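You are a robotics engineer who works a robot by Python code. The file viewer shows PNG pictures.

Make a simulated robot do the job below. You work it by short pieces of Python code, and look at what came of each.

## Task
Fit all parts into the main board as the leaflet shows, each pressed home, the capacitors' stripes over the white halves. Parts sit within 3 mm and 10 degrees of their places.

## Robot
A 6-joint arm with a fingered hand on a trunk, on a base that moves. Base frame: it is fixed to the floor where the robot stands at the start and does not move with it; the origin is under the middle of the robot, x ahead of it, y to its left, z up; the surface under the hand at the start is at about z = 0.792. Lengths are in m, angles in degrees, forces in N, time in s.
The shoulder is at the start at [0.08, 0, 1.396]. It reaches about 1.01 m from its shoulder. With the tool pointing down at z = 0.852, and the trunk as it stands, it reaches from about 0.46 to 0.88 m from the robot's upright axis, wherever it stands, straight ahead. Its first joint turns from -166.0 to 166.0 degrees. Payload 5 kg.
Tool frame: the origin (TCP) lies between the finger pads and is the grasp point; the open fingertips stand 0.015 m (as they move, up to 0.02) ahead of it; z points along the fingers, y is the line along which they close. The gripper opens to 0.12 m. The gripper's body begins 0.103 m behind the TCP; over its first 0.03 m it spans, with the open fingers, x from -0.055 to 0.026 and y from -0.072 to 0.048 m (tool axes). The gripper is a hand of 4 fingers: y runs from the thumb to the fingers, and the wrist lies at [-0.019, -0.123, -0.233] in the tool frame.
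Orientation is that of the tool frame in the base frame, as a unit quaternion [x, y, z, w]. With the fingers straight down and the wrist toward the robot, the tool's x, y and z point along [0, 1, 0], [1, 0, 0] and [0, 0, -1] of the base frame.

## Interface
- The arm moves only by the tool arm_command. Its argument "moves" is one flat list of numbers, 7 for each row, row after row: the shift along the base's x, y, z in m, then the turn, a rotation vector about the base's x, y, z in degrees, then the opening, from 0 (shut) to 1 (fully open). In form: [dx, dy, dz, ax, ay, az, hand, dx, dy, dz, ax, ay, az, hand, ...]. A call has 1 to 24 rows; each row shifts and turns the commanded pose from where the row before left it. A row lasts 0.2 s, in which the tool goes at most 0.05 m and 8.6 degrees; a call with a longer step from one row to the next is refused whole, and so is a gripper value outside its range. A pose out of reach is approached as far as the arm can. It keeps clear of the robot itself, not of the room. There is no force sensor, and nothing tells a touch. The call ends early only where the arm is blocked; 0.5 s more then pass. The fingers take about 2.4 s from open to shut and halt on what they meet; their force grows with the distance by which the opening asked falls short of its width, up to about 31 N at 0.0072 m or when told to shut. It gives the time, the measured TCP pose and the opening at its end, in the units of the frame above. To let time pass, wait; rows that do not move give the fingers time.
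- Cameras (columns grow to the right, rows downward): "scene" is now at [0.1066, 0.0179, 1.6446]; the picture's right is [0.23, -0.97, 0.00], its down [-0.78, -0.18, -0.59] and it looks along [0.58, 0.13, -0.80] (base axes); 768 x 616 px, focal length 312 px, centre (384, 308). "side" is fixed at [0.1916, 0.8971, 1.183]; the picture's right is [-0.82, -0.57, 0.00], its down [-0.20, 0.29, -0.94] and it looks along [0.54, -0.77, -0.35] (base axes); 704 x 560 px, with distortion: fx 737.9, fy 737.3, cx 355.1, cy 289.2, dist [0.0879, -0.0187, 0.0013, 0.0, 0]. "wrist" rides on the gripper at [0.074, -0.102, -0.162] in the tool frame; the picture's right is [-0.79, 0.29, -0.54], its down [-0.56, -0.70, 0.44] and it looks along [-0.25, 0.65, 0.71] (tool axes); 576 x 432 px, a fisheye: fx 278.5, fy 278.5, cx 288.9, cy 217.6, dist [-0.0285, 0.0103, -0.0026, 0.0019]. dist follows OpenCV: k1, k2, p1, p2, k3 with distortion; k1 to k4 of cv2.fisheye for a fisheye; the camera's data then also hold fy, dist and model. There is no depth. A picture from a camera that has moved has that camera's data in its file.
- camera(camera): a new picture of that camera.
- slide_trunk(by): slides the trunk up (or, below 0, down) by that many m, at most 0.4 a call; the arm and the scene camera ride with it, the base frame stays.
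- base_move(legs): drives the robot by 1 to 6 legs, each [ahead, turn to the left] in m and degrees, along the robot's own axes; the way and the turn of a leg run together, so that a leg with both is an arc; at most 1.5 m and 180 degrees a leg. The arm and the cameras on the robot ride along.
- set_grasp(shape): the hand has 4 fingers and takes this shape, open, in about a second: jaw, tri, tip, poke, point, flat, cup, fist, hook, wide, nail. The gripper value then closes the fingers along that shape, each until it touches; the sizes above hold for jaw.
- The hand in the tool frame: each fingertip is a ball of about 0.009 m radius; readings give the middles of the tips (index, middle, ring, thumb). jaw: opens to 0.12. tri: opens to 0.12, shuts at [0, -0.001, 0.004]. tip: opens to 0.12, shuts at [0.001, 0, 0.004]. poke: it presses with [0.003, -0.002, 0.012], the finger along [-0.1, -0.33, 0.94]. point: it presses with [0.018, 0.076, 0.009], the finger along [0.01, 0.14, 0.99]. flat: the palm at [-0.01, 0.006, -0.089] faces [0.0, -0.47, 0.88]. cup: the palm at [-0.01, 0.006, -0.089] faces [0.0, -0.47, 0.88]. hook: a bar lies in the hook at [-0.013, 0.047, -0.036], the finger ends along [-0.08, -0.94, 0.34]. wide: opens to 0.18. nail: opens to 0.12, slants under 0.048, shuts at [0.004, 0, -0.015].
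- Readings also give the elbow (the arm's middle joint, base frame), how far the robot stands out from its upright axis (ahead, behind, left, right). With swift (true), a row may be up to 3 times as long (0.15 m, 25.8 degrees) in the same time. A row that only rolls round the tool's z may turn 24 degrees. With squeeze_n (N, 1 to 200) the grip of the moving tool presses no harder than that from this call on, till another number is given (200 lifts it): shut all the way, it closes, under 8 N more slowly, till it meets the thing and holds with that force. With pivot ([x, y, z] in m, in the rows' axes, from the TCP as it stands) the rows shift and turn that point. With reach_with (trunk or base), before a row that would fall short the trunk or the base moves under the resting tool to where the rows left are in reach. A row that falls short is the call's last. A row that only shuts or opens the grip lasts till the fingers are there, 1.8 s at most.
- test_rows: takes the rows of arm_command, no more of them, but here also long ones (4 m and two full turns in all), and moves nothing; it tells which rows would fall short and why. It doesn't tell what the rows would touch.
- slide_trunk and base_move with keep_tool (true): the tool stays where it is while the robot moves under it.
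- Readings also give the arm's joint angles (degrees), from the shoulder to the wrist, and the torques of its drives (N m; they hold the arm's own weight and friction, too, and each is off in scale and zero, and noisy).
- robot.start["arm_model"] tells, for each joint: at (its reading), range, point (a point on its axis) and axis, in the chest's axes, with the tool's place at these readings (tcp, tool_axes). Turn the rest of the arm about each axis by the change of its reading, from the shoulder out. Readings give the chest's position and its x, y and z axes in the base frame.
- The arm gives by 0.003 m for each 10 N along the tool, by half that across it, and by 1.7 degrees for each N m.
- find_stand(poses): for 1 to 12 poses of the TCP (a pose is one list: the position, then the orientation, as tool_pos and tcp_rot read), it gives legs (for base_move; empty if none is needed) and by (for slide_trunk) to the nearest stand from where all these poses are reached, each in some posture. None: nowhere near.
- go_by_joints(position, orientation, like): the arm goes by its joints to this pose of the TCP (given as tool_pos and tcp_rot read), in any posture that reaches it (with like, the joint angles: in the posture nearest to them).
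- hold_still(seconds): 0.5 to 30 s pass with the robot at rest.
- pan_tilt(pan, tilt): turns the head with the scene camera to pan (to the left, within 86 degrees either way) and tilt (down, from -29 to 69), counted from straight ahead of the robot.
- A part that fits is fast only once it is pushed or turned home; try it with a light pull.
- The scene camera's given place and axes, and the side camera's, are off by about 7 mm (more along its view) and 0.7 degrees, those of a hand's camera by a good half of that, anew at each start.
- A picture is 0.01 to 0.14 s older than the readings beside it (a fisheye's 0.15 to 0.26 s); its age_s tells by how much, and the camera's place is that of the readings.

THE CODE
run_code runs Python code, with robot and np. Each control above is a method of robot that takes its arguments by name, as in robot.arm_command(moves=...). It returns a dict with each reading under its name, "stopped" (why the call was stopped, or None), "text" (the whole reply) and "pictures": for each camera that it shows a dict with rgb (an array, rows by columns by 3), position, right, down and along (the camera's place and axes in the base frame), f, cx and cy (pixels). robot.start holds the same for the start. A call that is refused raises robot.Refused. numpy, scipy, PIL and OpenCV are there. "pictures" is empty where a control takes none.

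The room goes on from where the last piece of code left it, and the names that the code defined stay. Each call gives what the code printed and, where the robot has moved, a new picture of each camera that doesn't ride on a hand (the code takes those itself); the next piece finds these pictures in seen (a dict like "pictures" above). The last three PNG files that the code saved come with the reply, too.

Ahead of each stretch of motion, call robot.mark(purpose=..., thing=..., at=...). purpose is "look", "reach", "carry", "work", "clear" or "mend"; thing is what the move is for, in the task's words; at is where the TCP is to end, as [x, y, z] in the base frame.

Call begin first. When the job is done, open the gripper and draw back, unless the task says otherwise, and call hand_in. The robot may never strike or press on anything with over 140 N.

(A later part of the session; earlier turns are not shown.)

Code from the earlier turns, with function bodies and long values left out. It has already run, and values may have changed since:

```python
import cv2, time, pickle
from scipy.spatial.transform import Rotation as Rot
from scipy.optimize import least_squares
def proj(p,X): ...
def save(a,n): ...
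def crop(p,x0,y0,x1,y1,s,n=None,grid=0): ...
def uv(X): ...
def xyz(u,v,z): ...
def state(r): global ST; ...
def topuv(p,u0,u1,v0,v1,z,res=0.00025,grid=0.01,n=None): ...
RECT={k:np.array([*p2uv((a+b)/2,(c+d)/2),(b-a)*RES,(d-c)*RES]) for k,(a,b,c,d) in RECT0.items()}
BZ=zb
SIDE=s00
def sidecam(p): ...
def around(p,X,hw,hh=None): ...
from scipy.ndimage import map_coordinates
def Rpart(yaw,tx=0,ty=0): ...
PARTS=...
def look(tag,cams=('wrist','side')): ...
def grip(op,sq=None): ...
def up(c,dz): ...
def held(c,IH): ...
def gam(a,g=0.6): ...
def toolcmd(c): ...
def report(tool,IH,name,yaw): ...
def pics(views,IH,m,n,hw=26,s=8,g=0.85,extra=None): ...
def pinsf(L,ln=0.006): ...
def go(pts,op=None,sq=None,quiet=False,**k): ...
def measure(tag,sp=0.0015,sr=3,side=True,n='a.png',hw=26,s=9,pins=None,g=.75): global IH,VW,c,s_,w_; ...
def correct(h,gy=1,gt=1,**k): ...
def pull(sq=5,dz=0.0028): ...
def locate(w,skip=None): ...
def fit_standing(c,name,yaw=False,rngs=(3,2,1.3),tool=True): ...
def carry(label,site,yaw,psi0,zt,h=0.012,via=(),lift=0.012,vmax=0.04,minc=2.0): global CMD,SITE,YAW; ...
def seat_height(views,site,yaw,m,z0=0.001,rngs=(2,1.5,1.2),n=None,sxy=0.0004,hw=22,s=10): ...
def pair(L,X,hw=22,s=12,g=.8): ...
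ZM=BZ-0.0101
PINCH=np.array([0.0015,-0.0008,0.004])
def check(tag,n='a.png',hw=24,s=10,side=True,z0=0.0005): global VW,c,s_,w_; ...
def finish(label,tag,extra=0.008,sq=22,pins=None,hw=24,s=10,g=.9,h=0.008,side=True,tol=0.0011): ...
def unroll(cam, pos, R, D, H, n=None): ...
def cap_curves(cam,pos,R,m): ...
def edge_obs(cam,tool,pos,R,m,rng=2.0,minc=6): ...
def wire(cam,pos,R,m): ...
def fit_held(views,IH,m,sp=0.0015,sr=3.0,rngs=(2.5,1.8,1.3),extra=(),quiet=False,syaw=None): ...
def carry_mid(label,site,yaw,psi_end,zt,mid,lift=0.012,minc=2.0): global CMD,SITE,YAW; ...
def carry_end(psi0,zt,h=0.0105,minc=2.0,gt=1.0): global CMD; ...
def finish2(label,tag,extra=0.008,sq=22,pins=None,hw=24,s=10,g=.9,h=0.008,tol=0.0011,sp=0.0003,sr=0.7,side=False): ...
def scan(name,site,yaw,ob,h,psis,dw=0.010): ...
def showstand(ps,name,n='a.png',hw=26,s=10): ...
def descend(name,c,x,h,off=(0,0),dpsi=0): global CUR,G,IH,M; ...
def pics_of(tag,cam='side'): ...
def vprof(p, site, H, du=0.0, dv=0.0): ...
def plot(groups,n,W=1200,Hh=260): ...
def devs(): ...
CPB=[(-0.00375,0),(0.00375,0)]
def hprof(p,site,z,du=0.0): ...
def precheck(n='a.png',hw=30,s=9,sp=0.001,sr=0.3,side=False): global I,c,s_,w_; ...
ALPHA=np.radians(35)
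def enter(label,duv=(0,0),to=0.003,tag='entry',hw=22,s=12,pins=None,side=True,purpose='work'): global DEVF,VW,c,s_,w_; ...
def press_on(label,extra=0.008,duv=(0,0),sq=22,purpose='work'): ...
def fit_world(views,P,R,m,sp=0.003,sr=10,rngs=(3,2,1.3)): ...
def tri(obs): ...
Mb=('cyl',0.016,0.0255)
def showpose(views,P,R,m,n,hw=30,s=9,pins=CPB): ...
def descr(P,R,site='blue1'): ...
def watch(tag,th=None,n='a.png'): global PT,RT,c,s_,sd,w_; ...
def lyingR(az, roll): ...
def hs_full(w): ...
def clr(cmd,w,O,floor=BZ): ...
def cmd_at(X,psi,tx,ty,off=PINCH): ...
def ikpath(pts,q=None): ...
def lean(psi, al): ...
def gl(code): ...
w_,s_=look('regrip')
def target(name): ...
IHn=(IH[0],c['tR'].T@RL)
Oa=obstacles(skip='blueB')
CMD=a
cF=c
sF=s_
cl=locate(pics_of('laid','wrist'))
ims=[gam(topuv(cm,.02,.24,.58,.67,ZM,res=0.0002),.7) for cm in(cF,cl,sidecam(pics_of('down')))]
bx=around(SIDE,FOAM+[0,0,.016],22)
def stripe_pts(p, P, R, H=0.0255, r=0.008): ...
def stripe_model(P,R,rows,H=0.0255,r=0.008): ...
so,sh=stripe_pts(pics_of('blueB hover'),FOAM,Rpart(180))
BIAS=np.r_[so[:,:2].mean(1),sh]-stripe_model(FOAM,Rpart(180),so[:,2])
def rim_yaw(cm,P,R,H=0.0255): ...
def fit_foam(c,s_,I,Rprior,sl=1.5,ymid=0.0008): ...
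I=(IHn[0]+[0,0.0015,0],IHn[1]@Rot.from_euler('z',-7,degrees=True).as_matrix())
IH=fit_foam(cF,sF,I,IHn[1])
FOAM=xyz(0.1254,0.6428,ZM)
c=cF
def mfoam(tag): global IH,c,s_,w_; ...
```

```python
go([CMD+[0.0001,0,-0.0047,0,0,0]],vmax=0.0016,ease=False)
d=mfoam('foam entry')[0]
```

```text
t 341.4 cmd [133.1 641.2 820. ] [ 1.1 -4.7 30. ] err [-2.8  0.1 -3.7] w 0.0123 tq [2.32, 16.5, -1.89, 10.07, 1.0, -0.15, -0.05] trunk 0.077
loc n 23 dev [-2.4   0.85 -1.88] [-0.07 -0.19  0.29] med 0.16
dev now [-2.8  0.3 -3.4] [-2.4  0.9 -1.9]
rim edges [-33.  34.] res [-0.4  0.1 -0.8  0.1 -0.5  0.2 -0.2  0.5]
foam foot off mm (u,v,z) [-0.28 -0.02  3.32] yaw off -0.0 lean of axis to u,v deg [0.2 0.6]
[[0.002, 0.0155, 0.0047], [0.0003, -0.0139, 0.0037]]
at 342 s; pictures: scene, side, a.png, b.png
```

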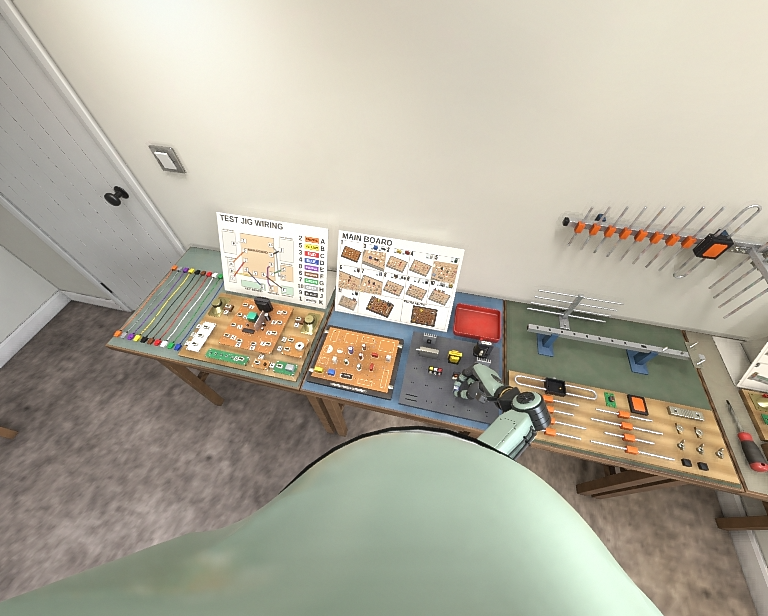

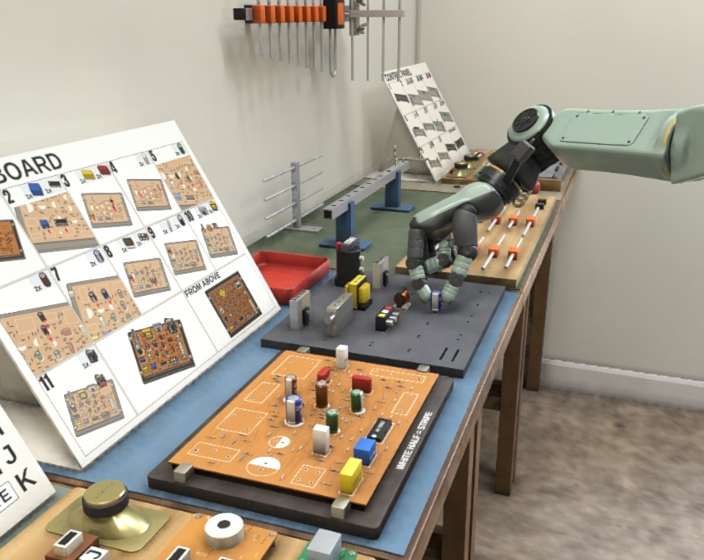

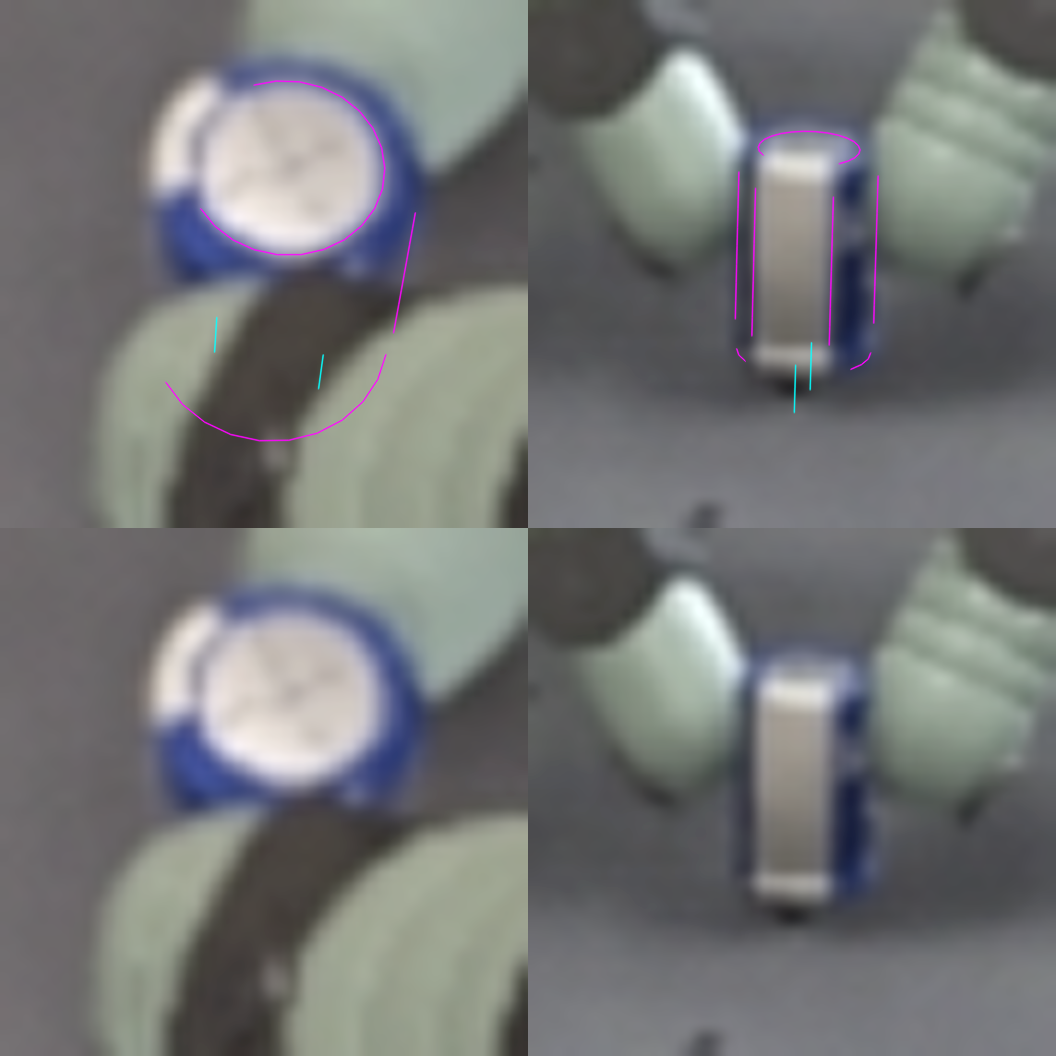

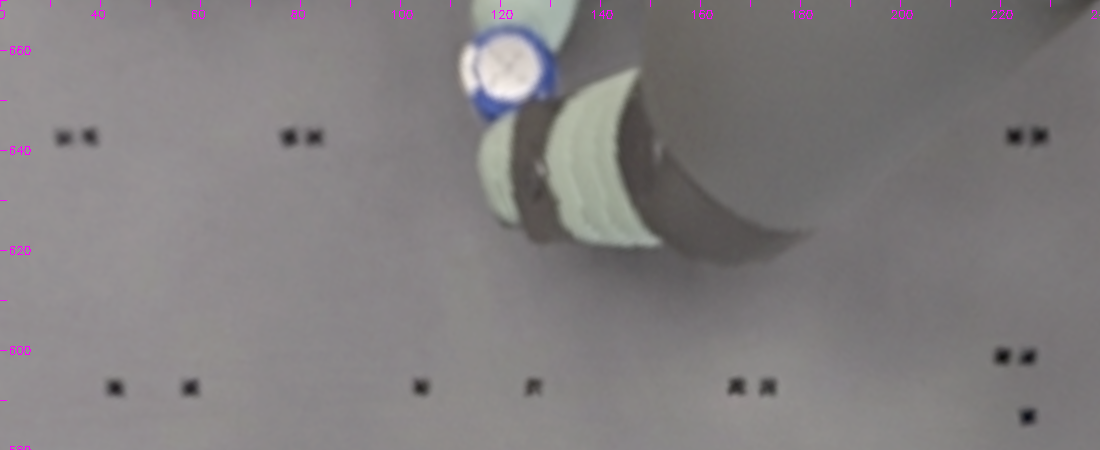

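```python
go([up(CMD,-0.0032)],vmax=0.0016,ease=False,quiet=True); grip(0.021/0.12)
dv=np.array([-0.0018,0.0006,-0.0015]); pts=[]
for f,h in((0.15,.0235),(0.5,.025),(0.85,.022),(1,.0205)):
    psi=1+f*(-53); cm=cmd_at(FOAM+xyz(0.002*(1-f),0,h),psi,-4.7*(1-f),30*(1-f)); cm[:3]-=dv*(1-f)+f*np.array([-0.0008,0.0003,-0.0012]); pts.append(cm)
print([clr(p+np.r_[dv,0,0,0],w,Oa,ZM) for p,w in zip(pts,(.022,.025,.028,.028))]); print(ikpath(pts))
robot.mark(purpose='mend',thing='blue capacitor',at=xyz(*pts[-1][:3]).tolist())
go(pts,op=0.027/0.12,vmax=0.01,wmax=7,opfrac=(0.15,0.7))
w_,s_=look('regrip2'); c=locate(w_); devs(); print(ST['fingertips'])
PARTS['blueB'][0]=Mb; PARTS['blueB'][1:3]=[0.1254,0.6428]
XS,ps=fit_standing(c,'blueB',yaw=True); print(XS); showstand(ps,'blueB'); print('in tool',c['tR'].T@(ps[0]-c['tp'])*1e3)
save(gam(topuv(c,.02,.24,.58,.67,ZM,res=0.0002),.7),'b.png')
```

```text
t 344.1 cmd [133.1 641.2 816.8] [ 1.1 -4.7 30. ] err [-2.3 -0.  -2.4] w 0.0205 tq [2.28, 16.11, -1.94, 9.97, 0.97, -0.25, -0.03] trunk 0.077
[([(1.7, 'choke'), (26.8, 'big')], 16.1), ([(3.4, 'choke'), (36.7, 'big')], 18.6), ([(8.7, 'choke'), (53.8, 'big')], 14.1), ([(12.4, 'choke'), (51.8, 'av')], 11.2)]
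[(np.float64(0.0), 11, [34, 2, 88, 34, -73, -24]), (np.float64(0.0), 10, [24, -4, 98, 10, -65, 4]), (np.float64(0.0), 12, [10, -6, 100, -18, -65, 38]), (np.float64(0.0), 14, [5, -5, 98, -29, -68, 52])]
t 346.6 cmd [127.8 641.8 818.3] [-52.  -0.   0.] err [-1.3  0.4 -2. ] w 0.026 tq [2.6, 12.49, -1.84, 10.39, -1.46, 0.39, 0.01] trunk 0.077
no board
dev now [-1.5  0.3 -2.3] [-1.3  0.2 -1.7]
[[0.0008, 0.0215, 0.0047], [-0.0117, -0.004, -0.0562], [-0.0328, -0.007, -0.0661], [-0.0002, -0.0225, 0.004]]
blueB stands off by mm [ 1.35 -1.74] n 46
[ 0.00134697 -0.00173784 -0.19523895]
in tool [-0.89149282 -0.33042399 24.01872288]
at 347 s; pictures: scene, side, a.png, b.png
```

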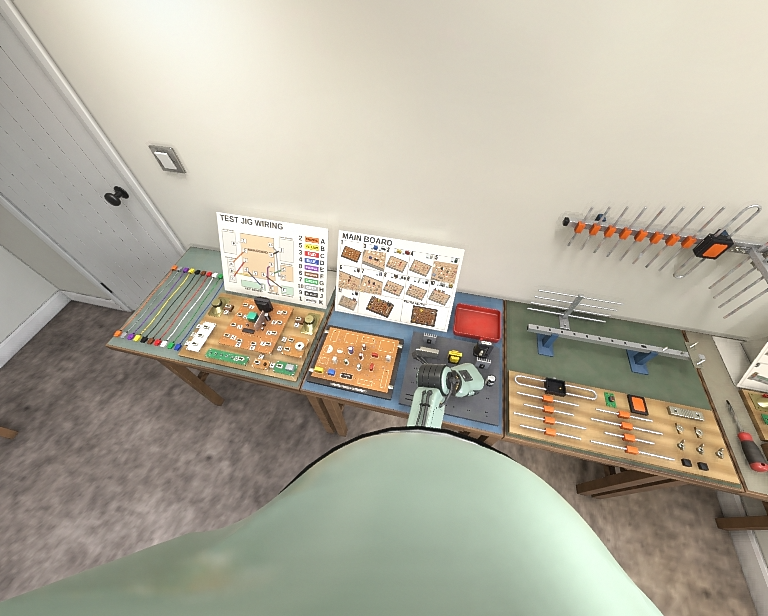

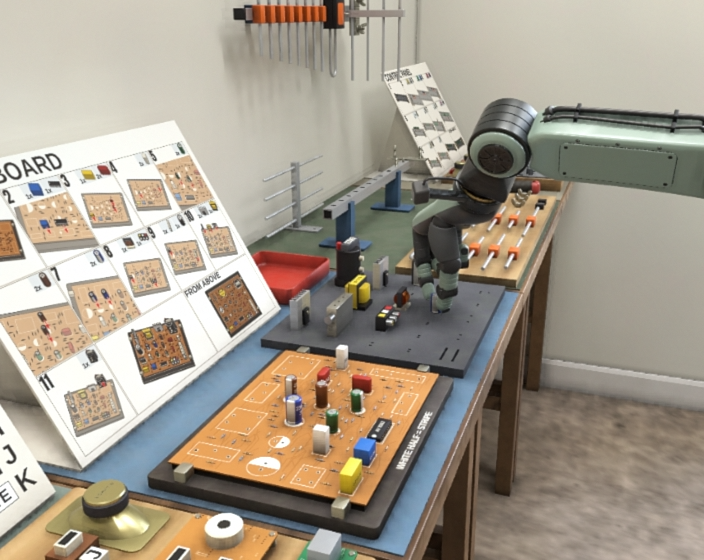

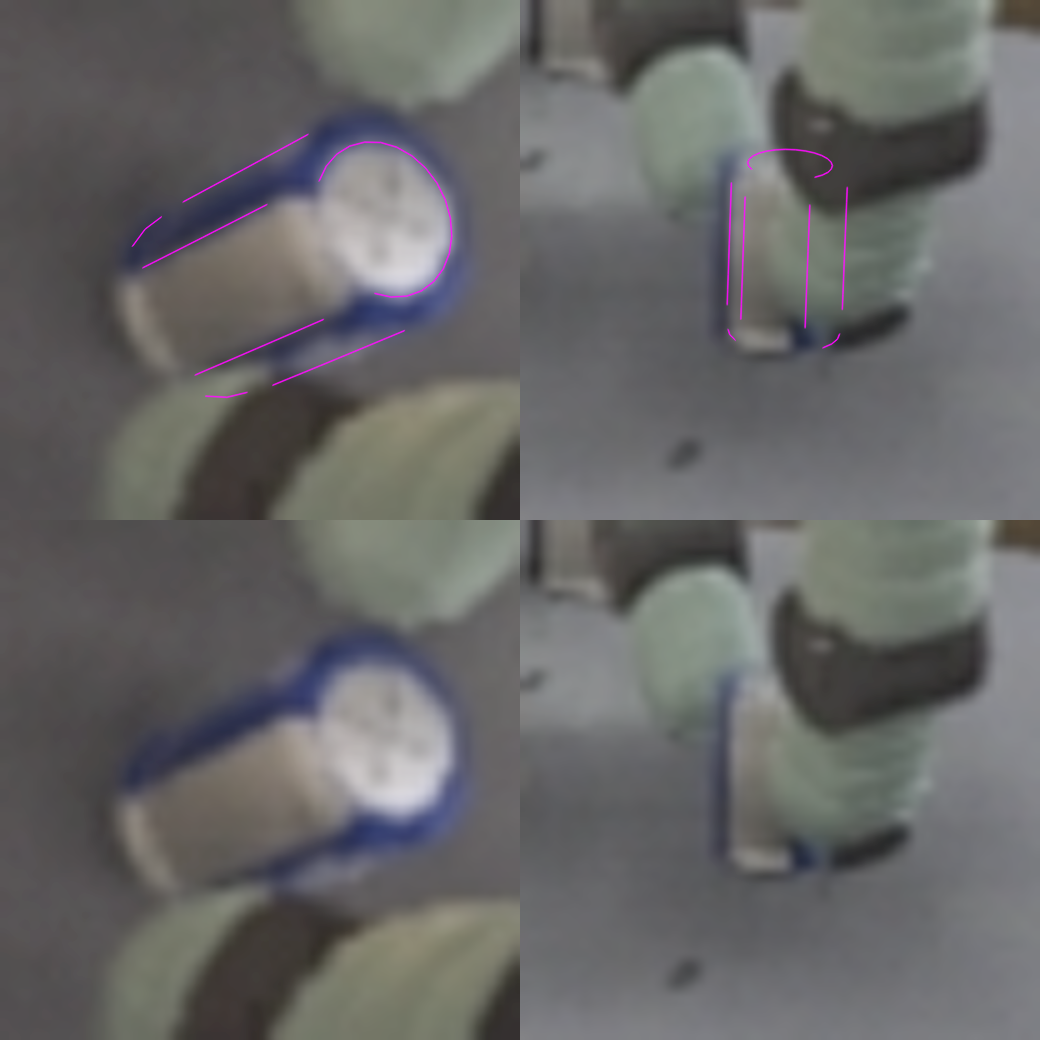

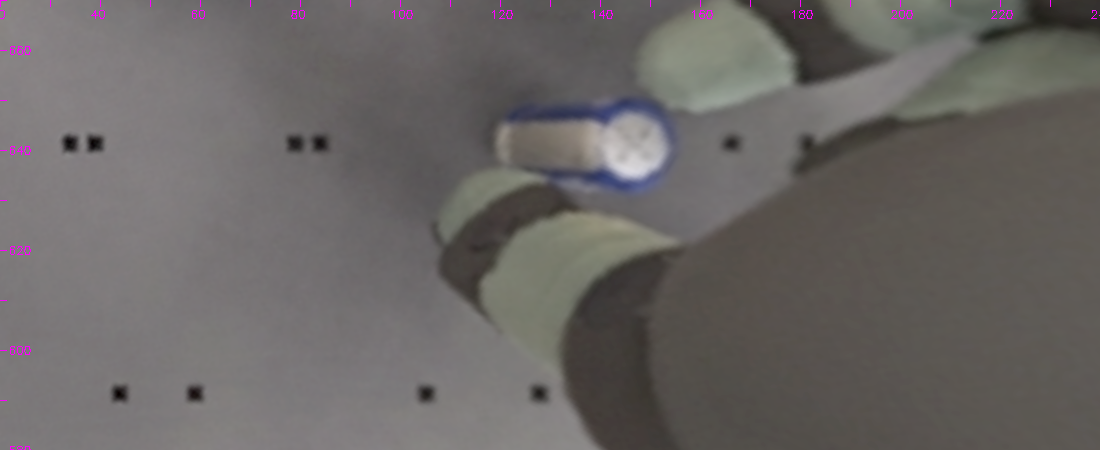

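```python
go([CMD+[0.0009,-0.0012,0,0,0,0]],vmax=0.002,ease=False,quiet=True); grip(0,10); print(ST['fingertips'])
M=Mb; CUR='blueB'; IH=(np.array([.0009,-.0006,.0235]),toolcmd(CMD)[1].T@Rpart(180))
carry('blue capacitor','blue1',270,38,0.870,h=0.0115)
measure('blue1 hoverB',pins=CPB,hw=24,s=11); print(IH[0]*1e3)
p_,R_=held(c,IH); print('rim',rim_yaw(c,p_,R_))
```

```text
t 349.2 cmd [128.7 640.6 818.3] [-52.   0.   0.] err [-1.9  0.5 -3.9] w 0.0124 tq [2.33, 12.01, -1.79, 10.88, -1.52, 0.44, 0.02] trunk 0.077
[[0.002, 0.0142, 0.0059], [-0.0115, -0.0045, -0.0633], [-0.0332, -0.0077, -0.072], [-0.0001, -0.0141, 0.0023]]
clear (np.float64(12.7), 'blueA/part') seated (np.float64(0.011999239385549986), 'blueA')
t 353.3 cmd [-265.8  698.4  839.2] [38.1  0.   0. ] err [-2.4  0.9 -2.9] w 0.0124 tq [2.66, 18.81, -1.86, 11.25, -0.08, 0.86, 0.02] trunk 0.077
loc n 13 dev [-1.66  1.19 -1.95] [ 0.02 -0.07  0.1 ] med 0.13
w 0.0124 [[0.0031, 0.0147, 0.0044], [0.0015, -0.0151, 0.0035]]
fit: shift mm(tool) [ 0.43  0.09 -0.44] rot deg(tool) [ 2.5 -0.1  1.7] sd rot [0.7 0.7 1.1] n/med [(37, 0.35), (40, 0.21)]
blue1 foot off mm (u,v,z) [-0.62  1.7  11.51] yaw off -1.7 lean of axis to u,v deg [-1.7  1.9]
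[ 1.31904823 -1.29311031 23.04289905]
rim [-37.0427877   19.09763937]
at 354 s; pictures: scene, side, a.png
```

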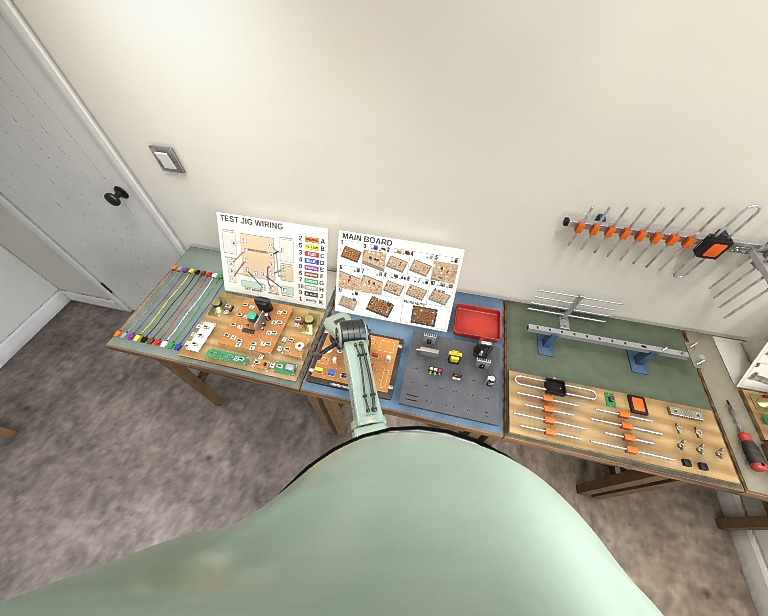

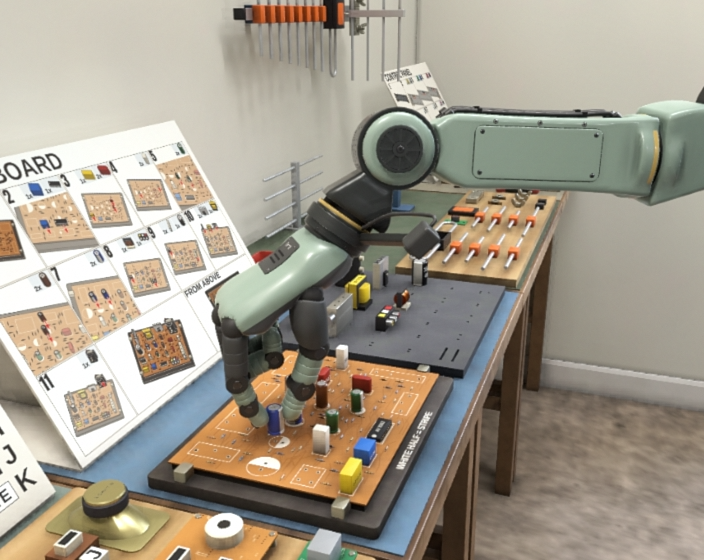

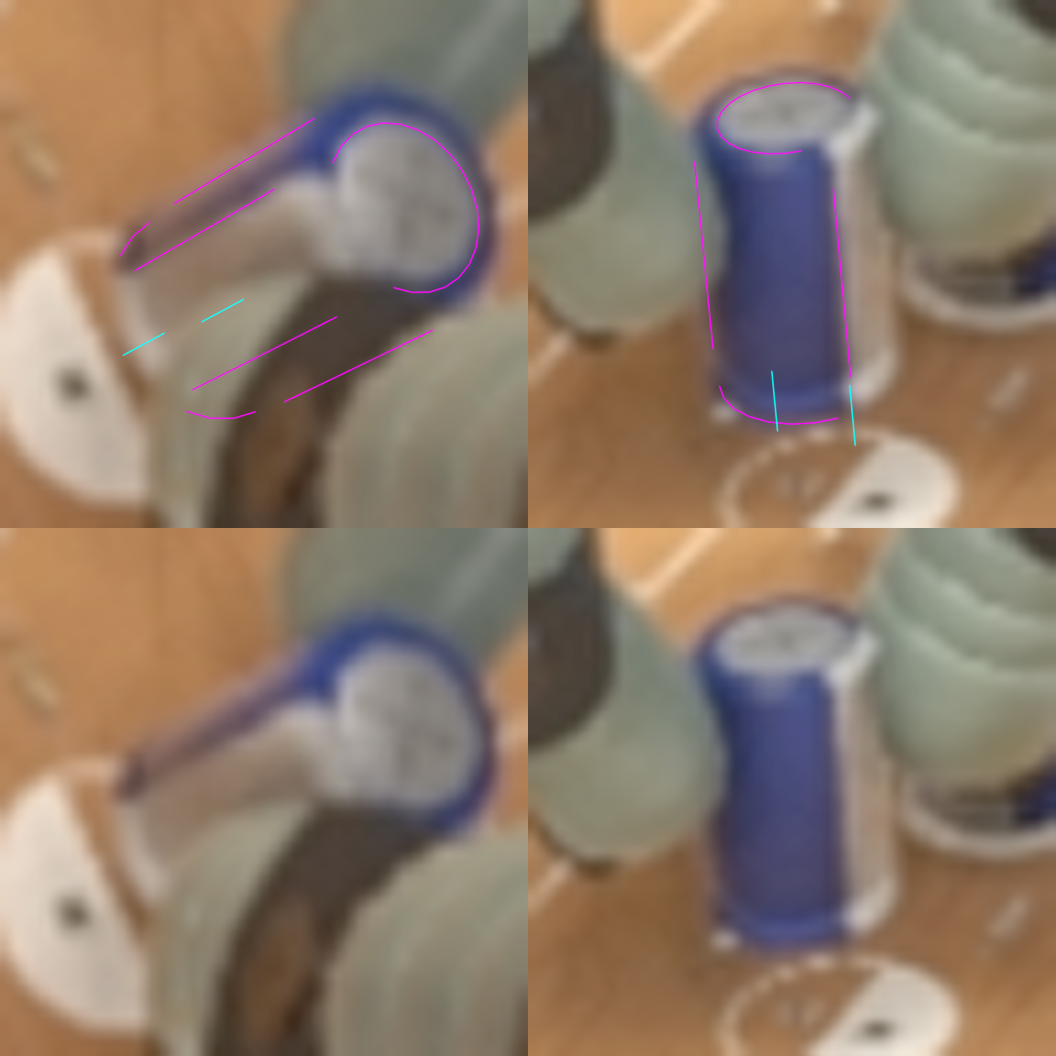

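```python
IH=(IH[0]+c['tR'].T@xyz(-0.0001,0.0005,0),IH[1])
correct(0.0073)
measure('blue1 lowB',sp=0.001,sr=2,pins=CPB,hw=22,s=12)
def pinview(site,L,hw=13,s=20,n='b.png',pins=None,wrist=True):
    ims=[]
    bx=around(SIDE,target(site)+[0,0,.002],hw)
    for p in L: ims.append(gam(crop(p,*bx,s),.8))
    if wrist: ims.append(gam(crop(c,*around(c,target(site)+[0,0,.002],hw),s),.8))
    save(np.hstack(ims),n)
pinview('blue1',[s_])
```

```text
t 354.8 cmd [-264.5  695.5  835. ] [39.8  1.9  1.7] err [-2.4  0.3 -1.9] w 0.0124 tq [2.51, 18.67, -1.67, 10.75, 0.01, 0.94, 0.02] trunk 0.077
loc n 11 dev [-1.94  1.06 -2.24] [0.03 0.03 0.19] med 0.11
w 0.0124 [[0.0031, 0.0147, 0.0044], [0.0015, -0.0151, 0.0035]]
fit: shift mm(tool) [ 0.4  -0.89 -0.68] rot deg(tool) [-0.  -1.8  0.3] sd rot [0.6 0.7 1.2] n/med [(37, 0.27), (39, 0.26)]
blue1 foot off mm (u,v,z) [ 0.38 -0.74  7.66] yaw off -0.2 lean of axis to u,v deg [-1.2 -1.1]
at 355 s; pictures: scene, side, a.png, b.png
```

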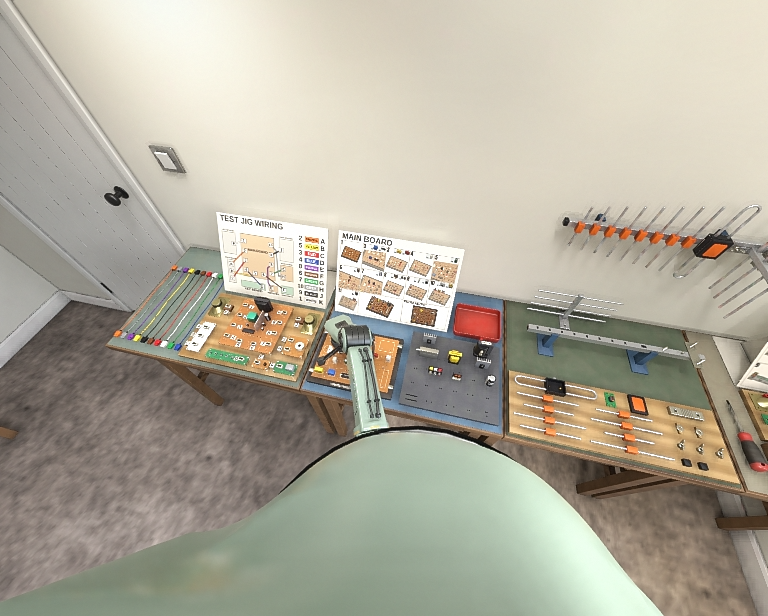

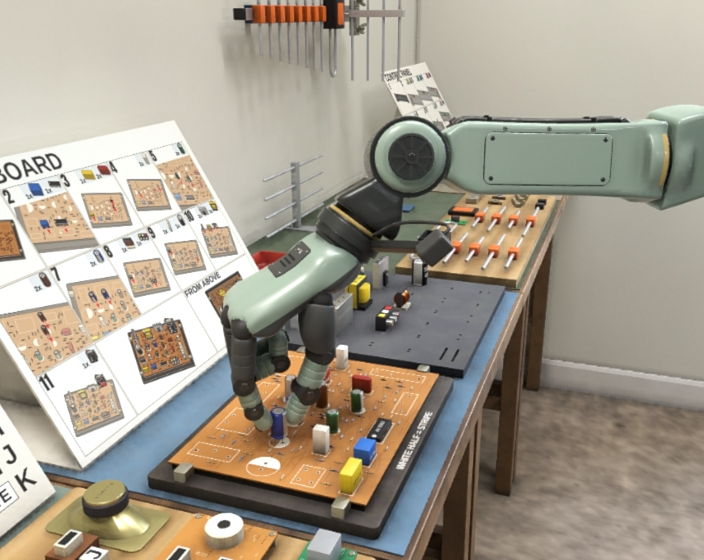

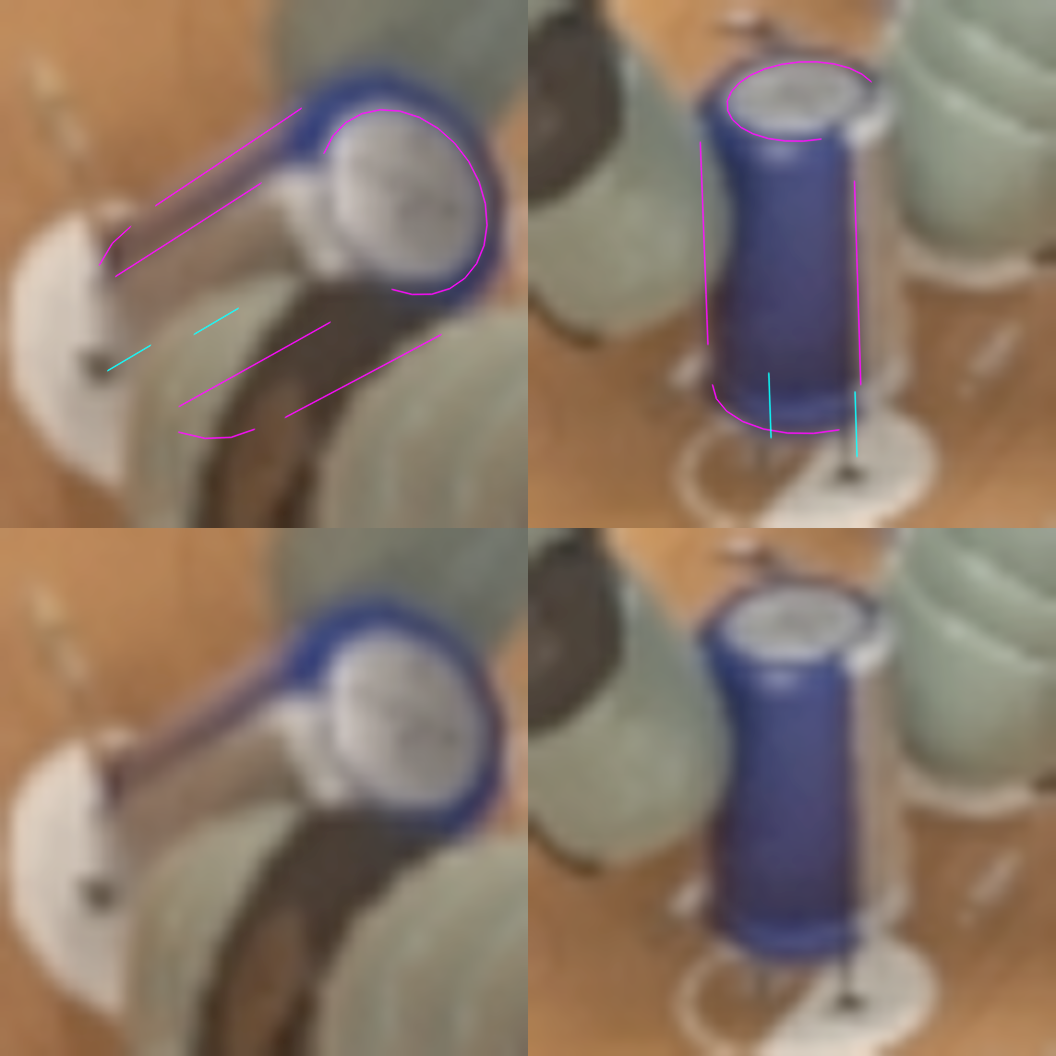

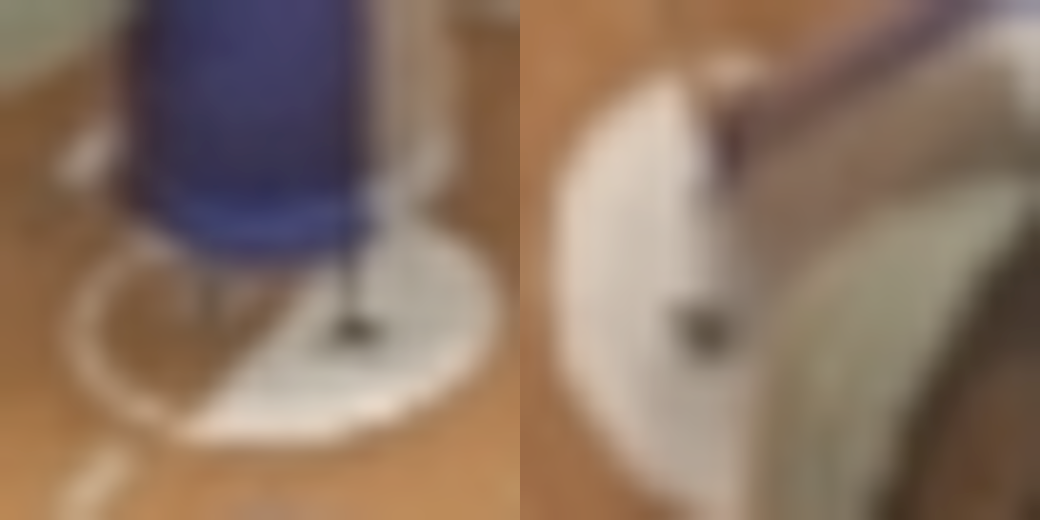

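```python
enter('blue capacitor',duv=(0,-0.0001),to=0.0022,pins=CPB); pinview('blue1',[s_])
```

```text
t 356.0 cmd [-264.5  695.4  829.5] [39.8  1.9  1.7] err [-1.9  1.7 -0.9] w 0.0127 tq [2.33, 16.7, -1.92, 9.3, -0.1, 0.47, -0.04] trunk 0.077
loc n 11 dev [-2.05  1.85  0.17] [0.05 0.06 0.13] med 0.11
fit: shift mm(tool) [ 0.15  0.15 -0.3 ] rot deg(tool) [ 0.4 -0.6 -0.9] sd rot [0.6 0.6 1.2] n/med [(36, 0.25), (39, 0.2)]
blue1 foot off mm (u,v,z) [0.27 0.02 4.92] yaw off 0.6 lean of axis to u,v deg [-1.9 -1.3]
load ~ 8.0 [[0.0031, 0.0147, 0.0044], [0.0015, -0.0151, 0.0035]]
at 356 s; pictures: scene, side, a.png, b.png
```

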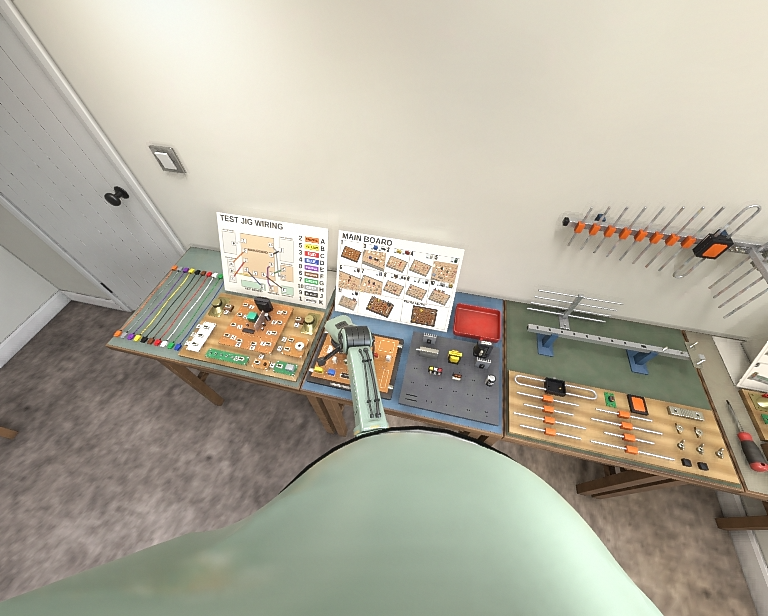

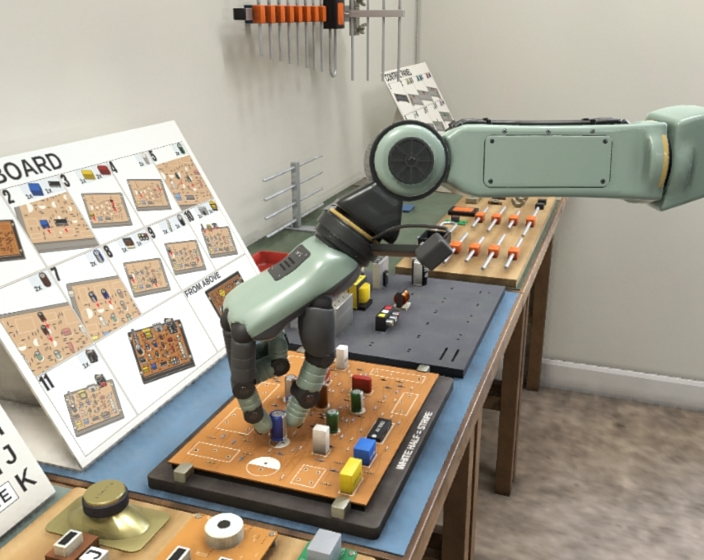

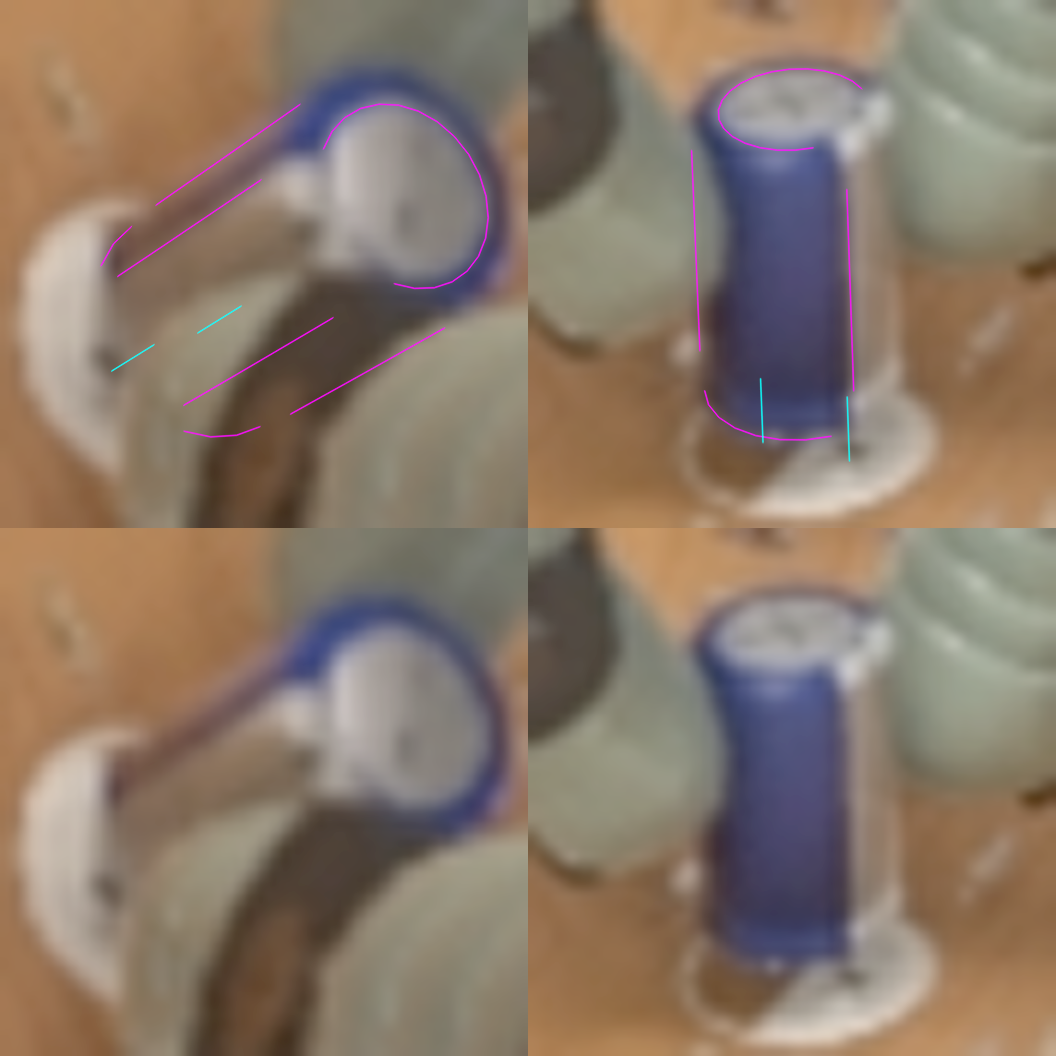

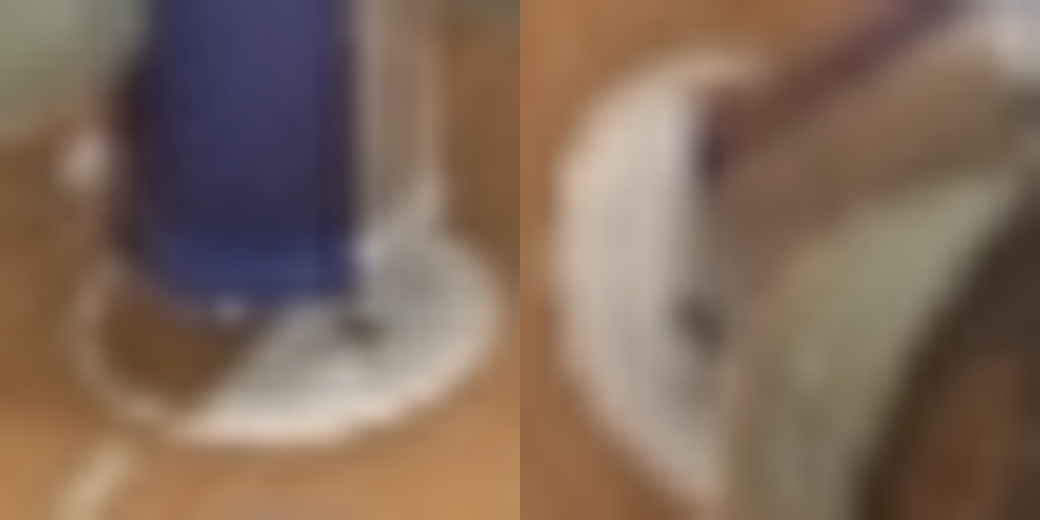

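```python
def sig(p,x0,x1,y0,y1):
    g=p['rgb'].astype(float).mean(2)[y0:y1,x0:x1]; return g
h=proj(SIDE,target('blue1')+xyz(0,-.00375,0)); print('front hole px',h)
x0,y0=int(h[0])-4,int(h[1])-6
np.set_printoptions(linewidth=200)
for tag in('blue1 hoverB','blue1 lowB','blue1 low3','entry','blue1 pressed'):
    print(tag,x0,y0); print(sig(pics_of(tag),x0,x0+9,y0,y0+9).round(0).astype(int))
```

```text
front hole px [282.15144427 442.18265111]
blue1 hoverB 278 436
[[117  94 106 127 128 133 113  99  90]
 [ 90  83  87  94 115 157 166 160 139]
 [ 86  88  87 109 149 167 170 171 171]
 [ 88  90 108 144 168 171 175 176 176]
 [ 90 102 143 168 171 172 177 181 181]
 [ 95 131 171 171 160 164 177 187 190]
 [125 165 167 133  91 107 158 187 196]
 [171 183 166 153 142 154 189 204 210]
 [197 198 200 203 203 205 218 222 217]]
blue1 lowB 278 436
[[ 54  58  62  64  63  91 121 112  89]
 [ 65  67  62  61  56  79 118 128 115]
 [ 58  60  61  67  66 109 134 141 145]
 [ 70  71  86 100  88 133 145 142 149]
 [ 79  89 118 130 107 143 150 145 149]
 [ 78 108 142 138 109 141 149 150 152]
 [ 98 137 141 113  68  88 130 147 151]
 [135 150 139 123 117 122 145 157 165]
 [152 162 163 164 165 161 167 172 176]]
blue1 low3 278 436
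[[ 45  47  49  46  79 147 149 142 117]
 [ 58  64  68  64  82 139 136 133 119]
 [ 62  62  63  60  72 119 133 139 144]
 [ 63  64  74  78  86 124 129 133 143]
 [ 69  77 103 103  91 128 133 133 142]
 [ 69  94 121 110  85 126 135 139 143]
 [ 88 121 123 100  64  82 118 136 146]
 [130 138 124 116 113 117 139 153 164]
 [157 159 160 160 162 162 166 175 182]]
entry 278 436
[[ 41  40  41  36  46  86 104 124 126]
 [ 40  41  41  37  54 108 128 129 117]
 [ 44  47  50  46  74 138 129 122 124]
 [ 55  58  60  52  67 117 115 114 120]
 [ 52  57  61  56  67 105 115 113 118]
 [ 62  84  97  90  83 108 118 124 131]
 [ 80 108 113  98  73  78 108 129 139]
 [107 114 110 113 114 109 131 143 153]
 [118 124 134 150 158 146 149 160 168]]
blue1 pressed 278 436
[[ 41  40  44  53  63 101 153 117  80]
 [ 45  49  57  65  65  86 129 133 116]
 [ 64  70  66  64  78 105 135 141 145]
 [ 61  63  65  80 114 137 137 139 147]
 [ 60  69  78  96 133 142 137 141 149]
 [ 66  84  90  91 120 133 141 152 160]
 [ 82 112 112  92  69  86 127 154 169]
 [117 126 116 111 110 121 150 167 181]
 [129 133 138 147 152 160 176 188 196]]
at 356 s; pictures: none, as the robot has not moved
```

```python
press_on('blue capacitor',extra=0.0078,duv=(0.0005,-0.0001),sq=20)
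x=check('blue1 pressed3',n='b.png',hw=24,s=11); print(ST['fingertips'])
```

```text
t 357.6 cmd [-264.   695.3  819.5] [39.8  1.9  1.7] err [-2.1  1.5  4.5] w 0.0121 tq [1.72, 13.25, -1.68, 7.13, -0.45, 0.01, -0.07] trunk 0.077
loc n 11 dev [-2.05  1.88  4.28] [0.06 0.11 0.2 ] med 0.16
w 0.0124 load N ~ 21.7 tool over board 21.1 foot if unmoved [ 0.7 -0.1 -1.3]
blue1 seat mm [ 0.09 -0.08 -0.02] [34, 38]
[[0.002, 0.0132, 0.0049], [-0.0106, -0.0029, -0.0697], [-0.0327, -0.0049, -0.077], [0.0016, -0.0139, 0.0034]]
at 358 s; pictures: scene, side, b.png
```

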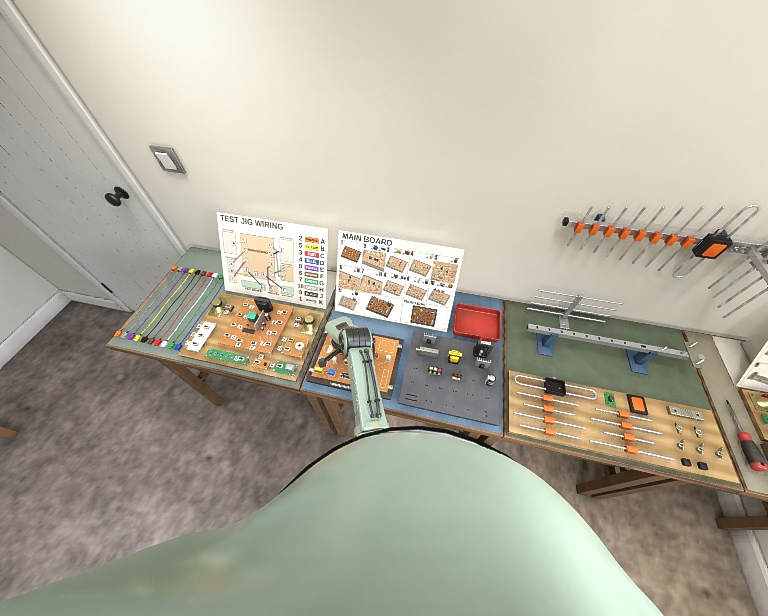

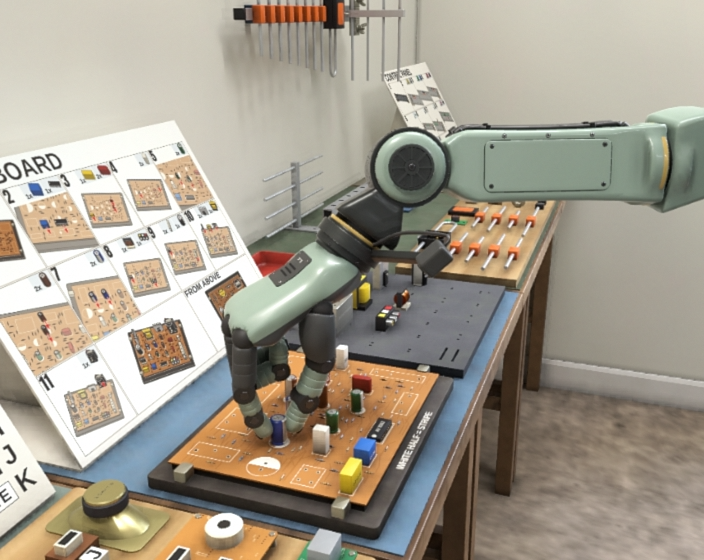

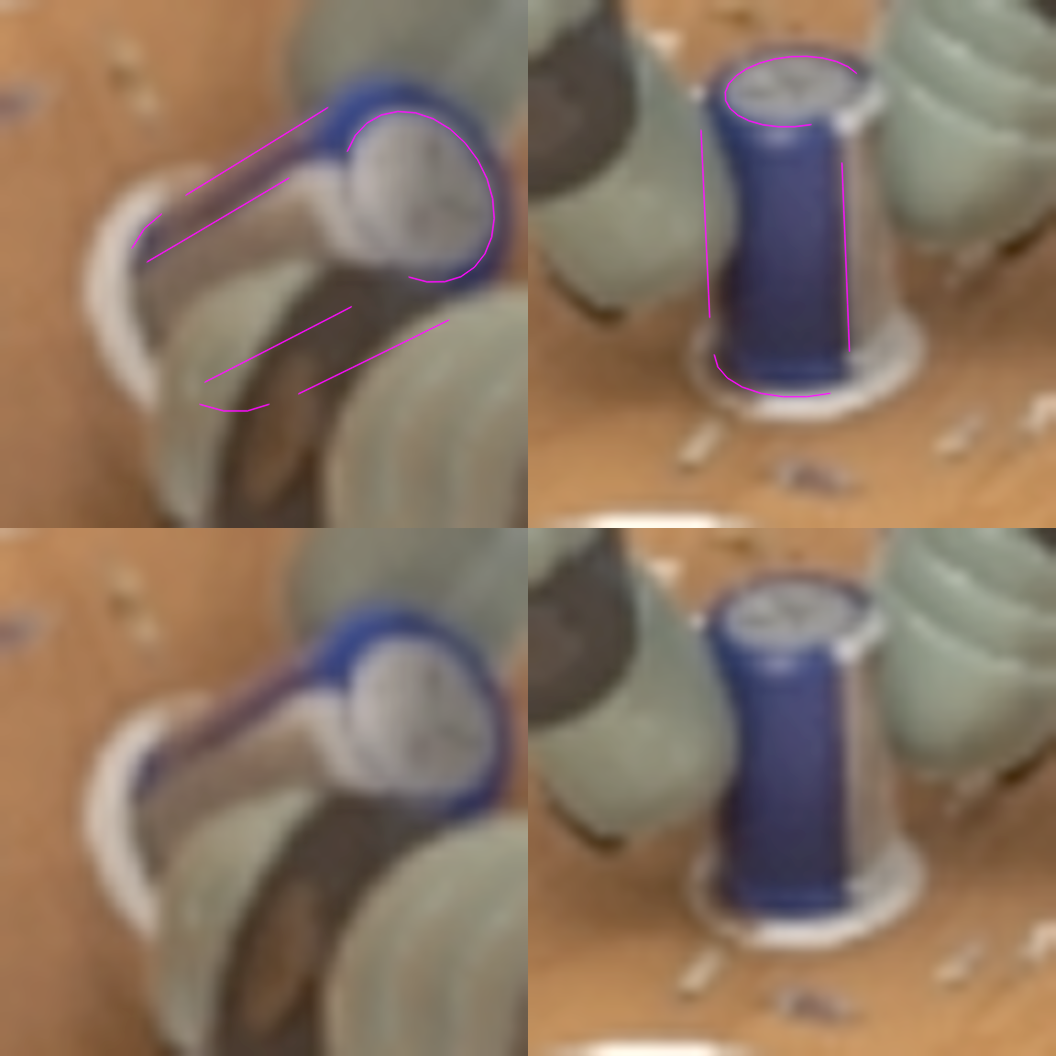

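```python
pull(); x=check('blue1 pulled3',n='a.png',hw=24,s=11)
print(RECT); print(PARTS['choke'],PARTS['av'])
cb=locate(pics_of('lying','wrist'))
t=uv(target('choke')); A=gam(topuv(cb,t[0]-.025,t[0]+.025,t[1]-.022,t[1]+.022,BZ,res=0.0001),.9)
cf=locate(pics_of('foam low','wrist')); cl=locate(pics_of('laid','wrist')); ch=locate(pics_of('brownB hover','wrist'))
X=xyz(PARTS['choke'][1],PARTS['choke'][2],ZM+.012)
ca=locate(pics_of('brownA hover','wrist')); cbb=locate(pics_of('blueB hover','wrist'))
row=[cv2.resize(gam(crop(cm,*around(cm,X,hw),8),.7),(440,440)) for cm,hw in((ca,28),(cbb,28),(sidecam(pics_of('down')),16))]
save(A,'b.png'); save(np.hstack(row),'c.png')
```

```text
t 359.6 cmd [-264.   695.3  829.4] [39.8  1.9  1.7] err [-2.4  0.9 -4.2] w 0.0109 tq [2.27, 20.44, -1.85, 12.41, 0.12, 1.14, 0.08] trunk 0.077
loc n 11 dev [-2.21  1.83 -3.58] [0.02 0.03 0.19] med 0.12
w 0.0113 load N ~ -4.5 tool over board 23.2 foot if unmoved [ 0.6 -0.2  0.8]
blue1 seat mm [ 0.11 -0.26 -0.01] [33, 38]
{'hs1': array([-0.30200079,  0.74605035,  0.02021525,  0.04338095]), 'tr': array([-0.2441074 ,  0.74813212,  0.04147221,  0.03558783]), 'hs2': array([-0.18433268,  0.75594044,  0.04289824,  0.0203406 ]), 'fb': array([-0.11649803,  0.74618981,  0.04924318,  0.03961223]), 'red1': array([-0.14637557,  0.70009175,  0.02334881,  0.01048383]), 'red2': array([-0.14631996,  0.65607614,  0.01028268,  0.02343745]), 'white2': array([-0.10040939,  0.69603992,  0.01416253,  0.01166088]), 'white1': array([-0.26902367,  0.6521383 ,  0.01175012,  0.0144436 ]), 'choke': array([-0.30783568,  0.64807067,  0.02853143,  0.02146155]), 'yellow': array([-0.30787868,  0.60822115,  0.02694499,  0.01271598]), 'relay': array([-0.26704528,  0.61019658,  0.02144919,  0.01631369]), 'ic': array([-0.21817136,  0.61222306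,  0.03901111,  0.01811326]), 'av': array([-0.15627812,  0.60412921,  0.04533639,  0.01549312]), 'tuner': array([-0.09849156,  0.63009728,  0.01552401,  0.06134741])}
[('box', 0.026, 0.019, 0.024), np.float64(0.1267010208523841), np.float64(0.6931983868025674), 0] [('box', 0.043, 0.013, 0.019), np.float64(0.05540102085238411), np.float64(0.6945983868025675), 0]
loc n 15 dev [-1.76  0.98 -2.43] [-0.   -0.18  0.38] med 0.13
loc n 24 dev [-2.28  0.66 -1.28] [-0.05 -0.2   0.28] med 0.14
loc n 15 dev [-2.07  1.1  -0.51] [-0.11 -0.    0.11] med 0.09
loc n 24 dev [-1.52 -0.02 -0.89] [-0.16 -0.08  0.14] med 0.14
loc n 5 dev [-2.29  0.26 -0.93] [0.09 0.03 0.23] med 0.2
no board
at 360 s; pictures: scene, side, a.png, b.png, c.png
```

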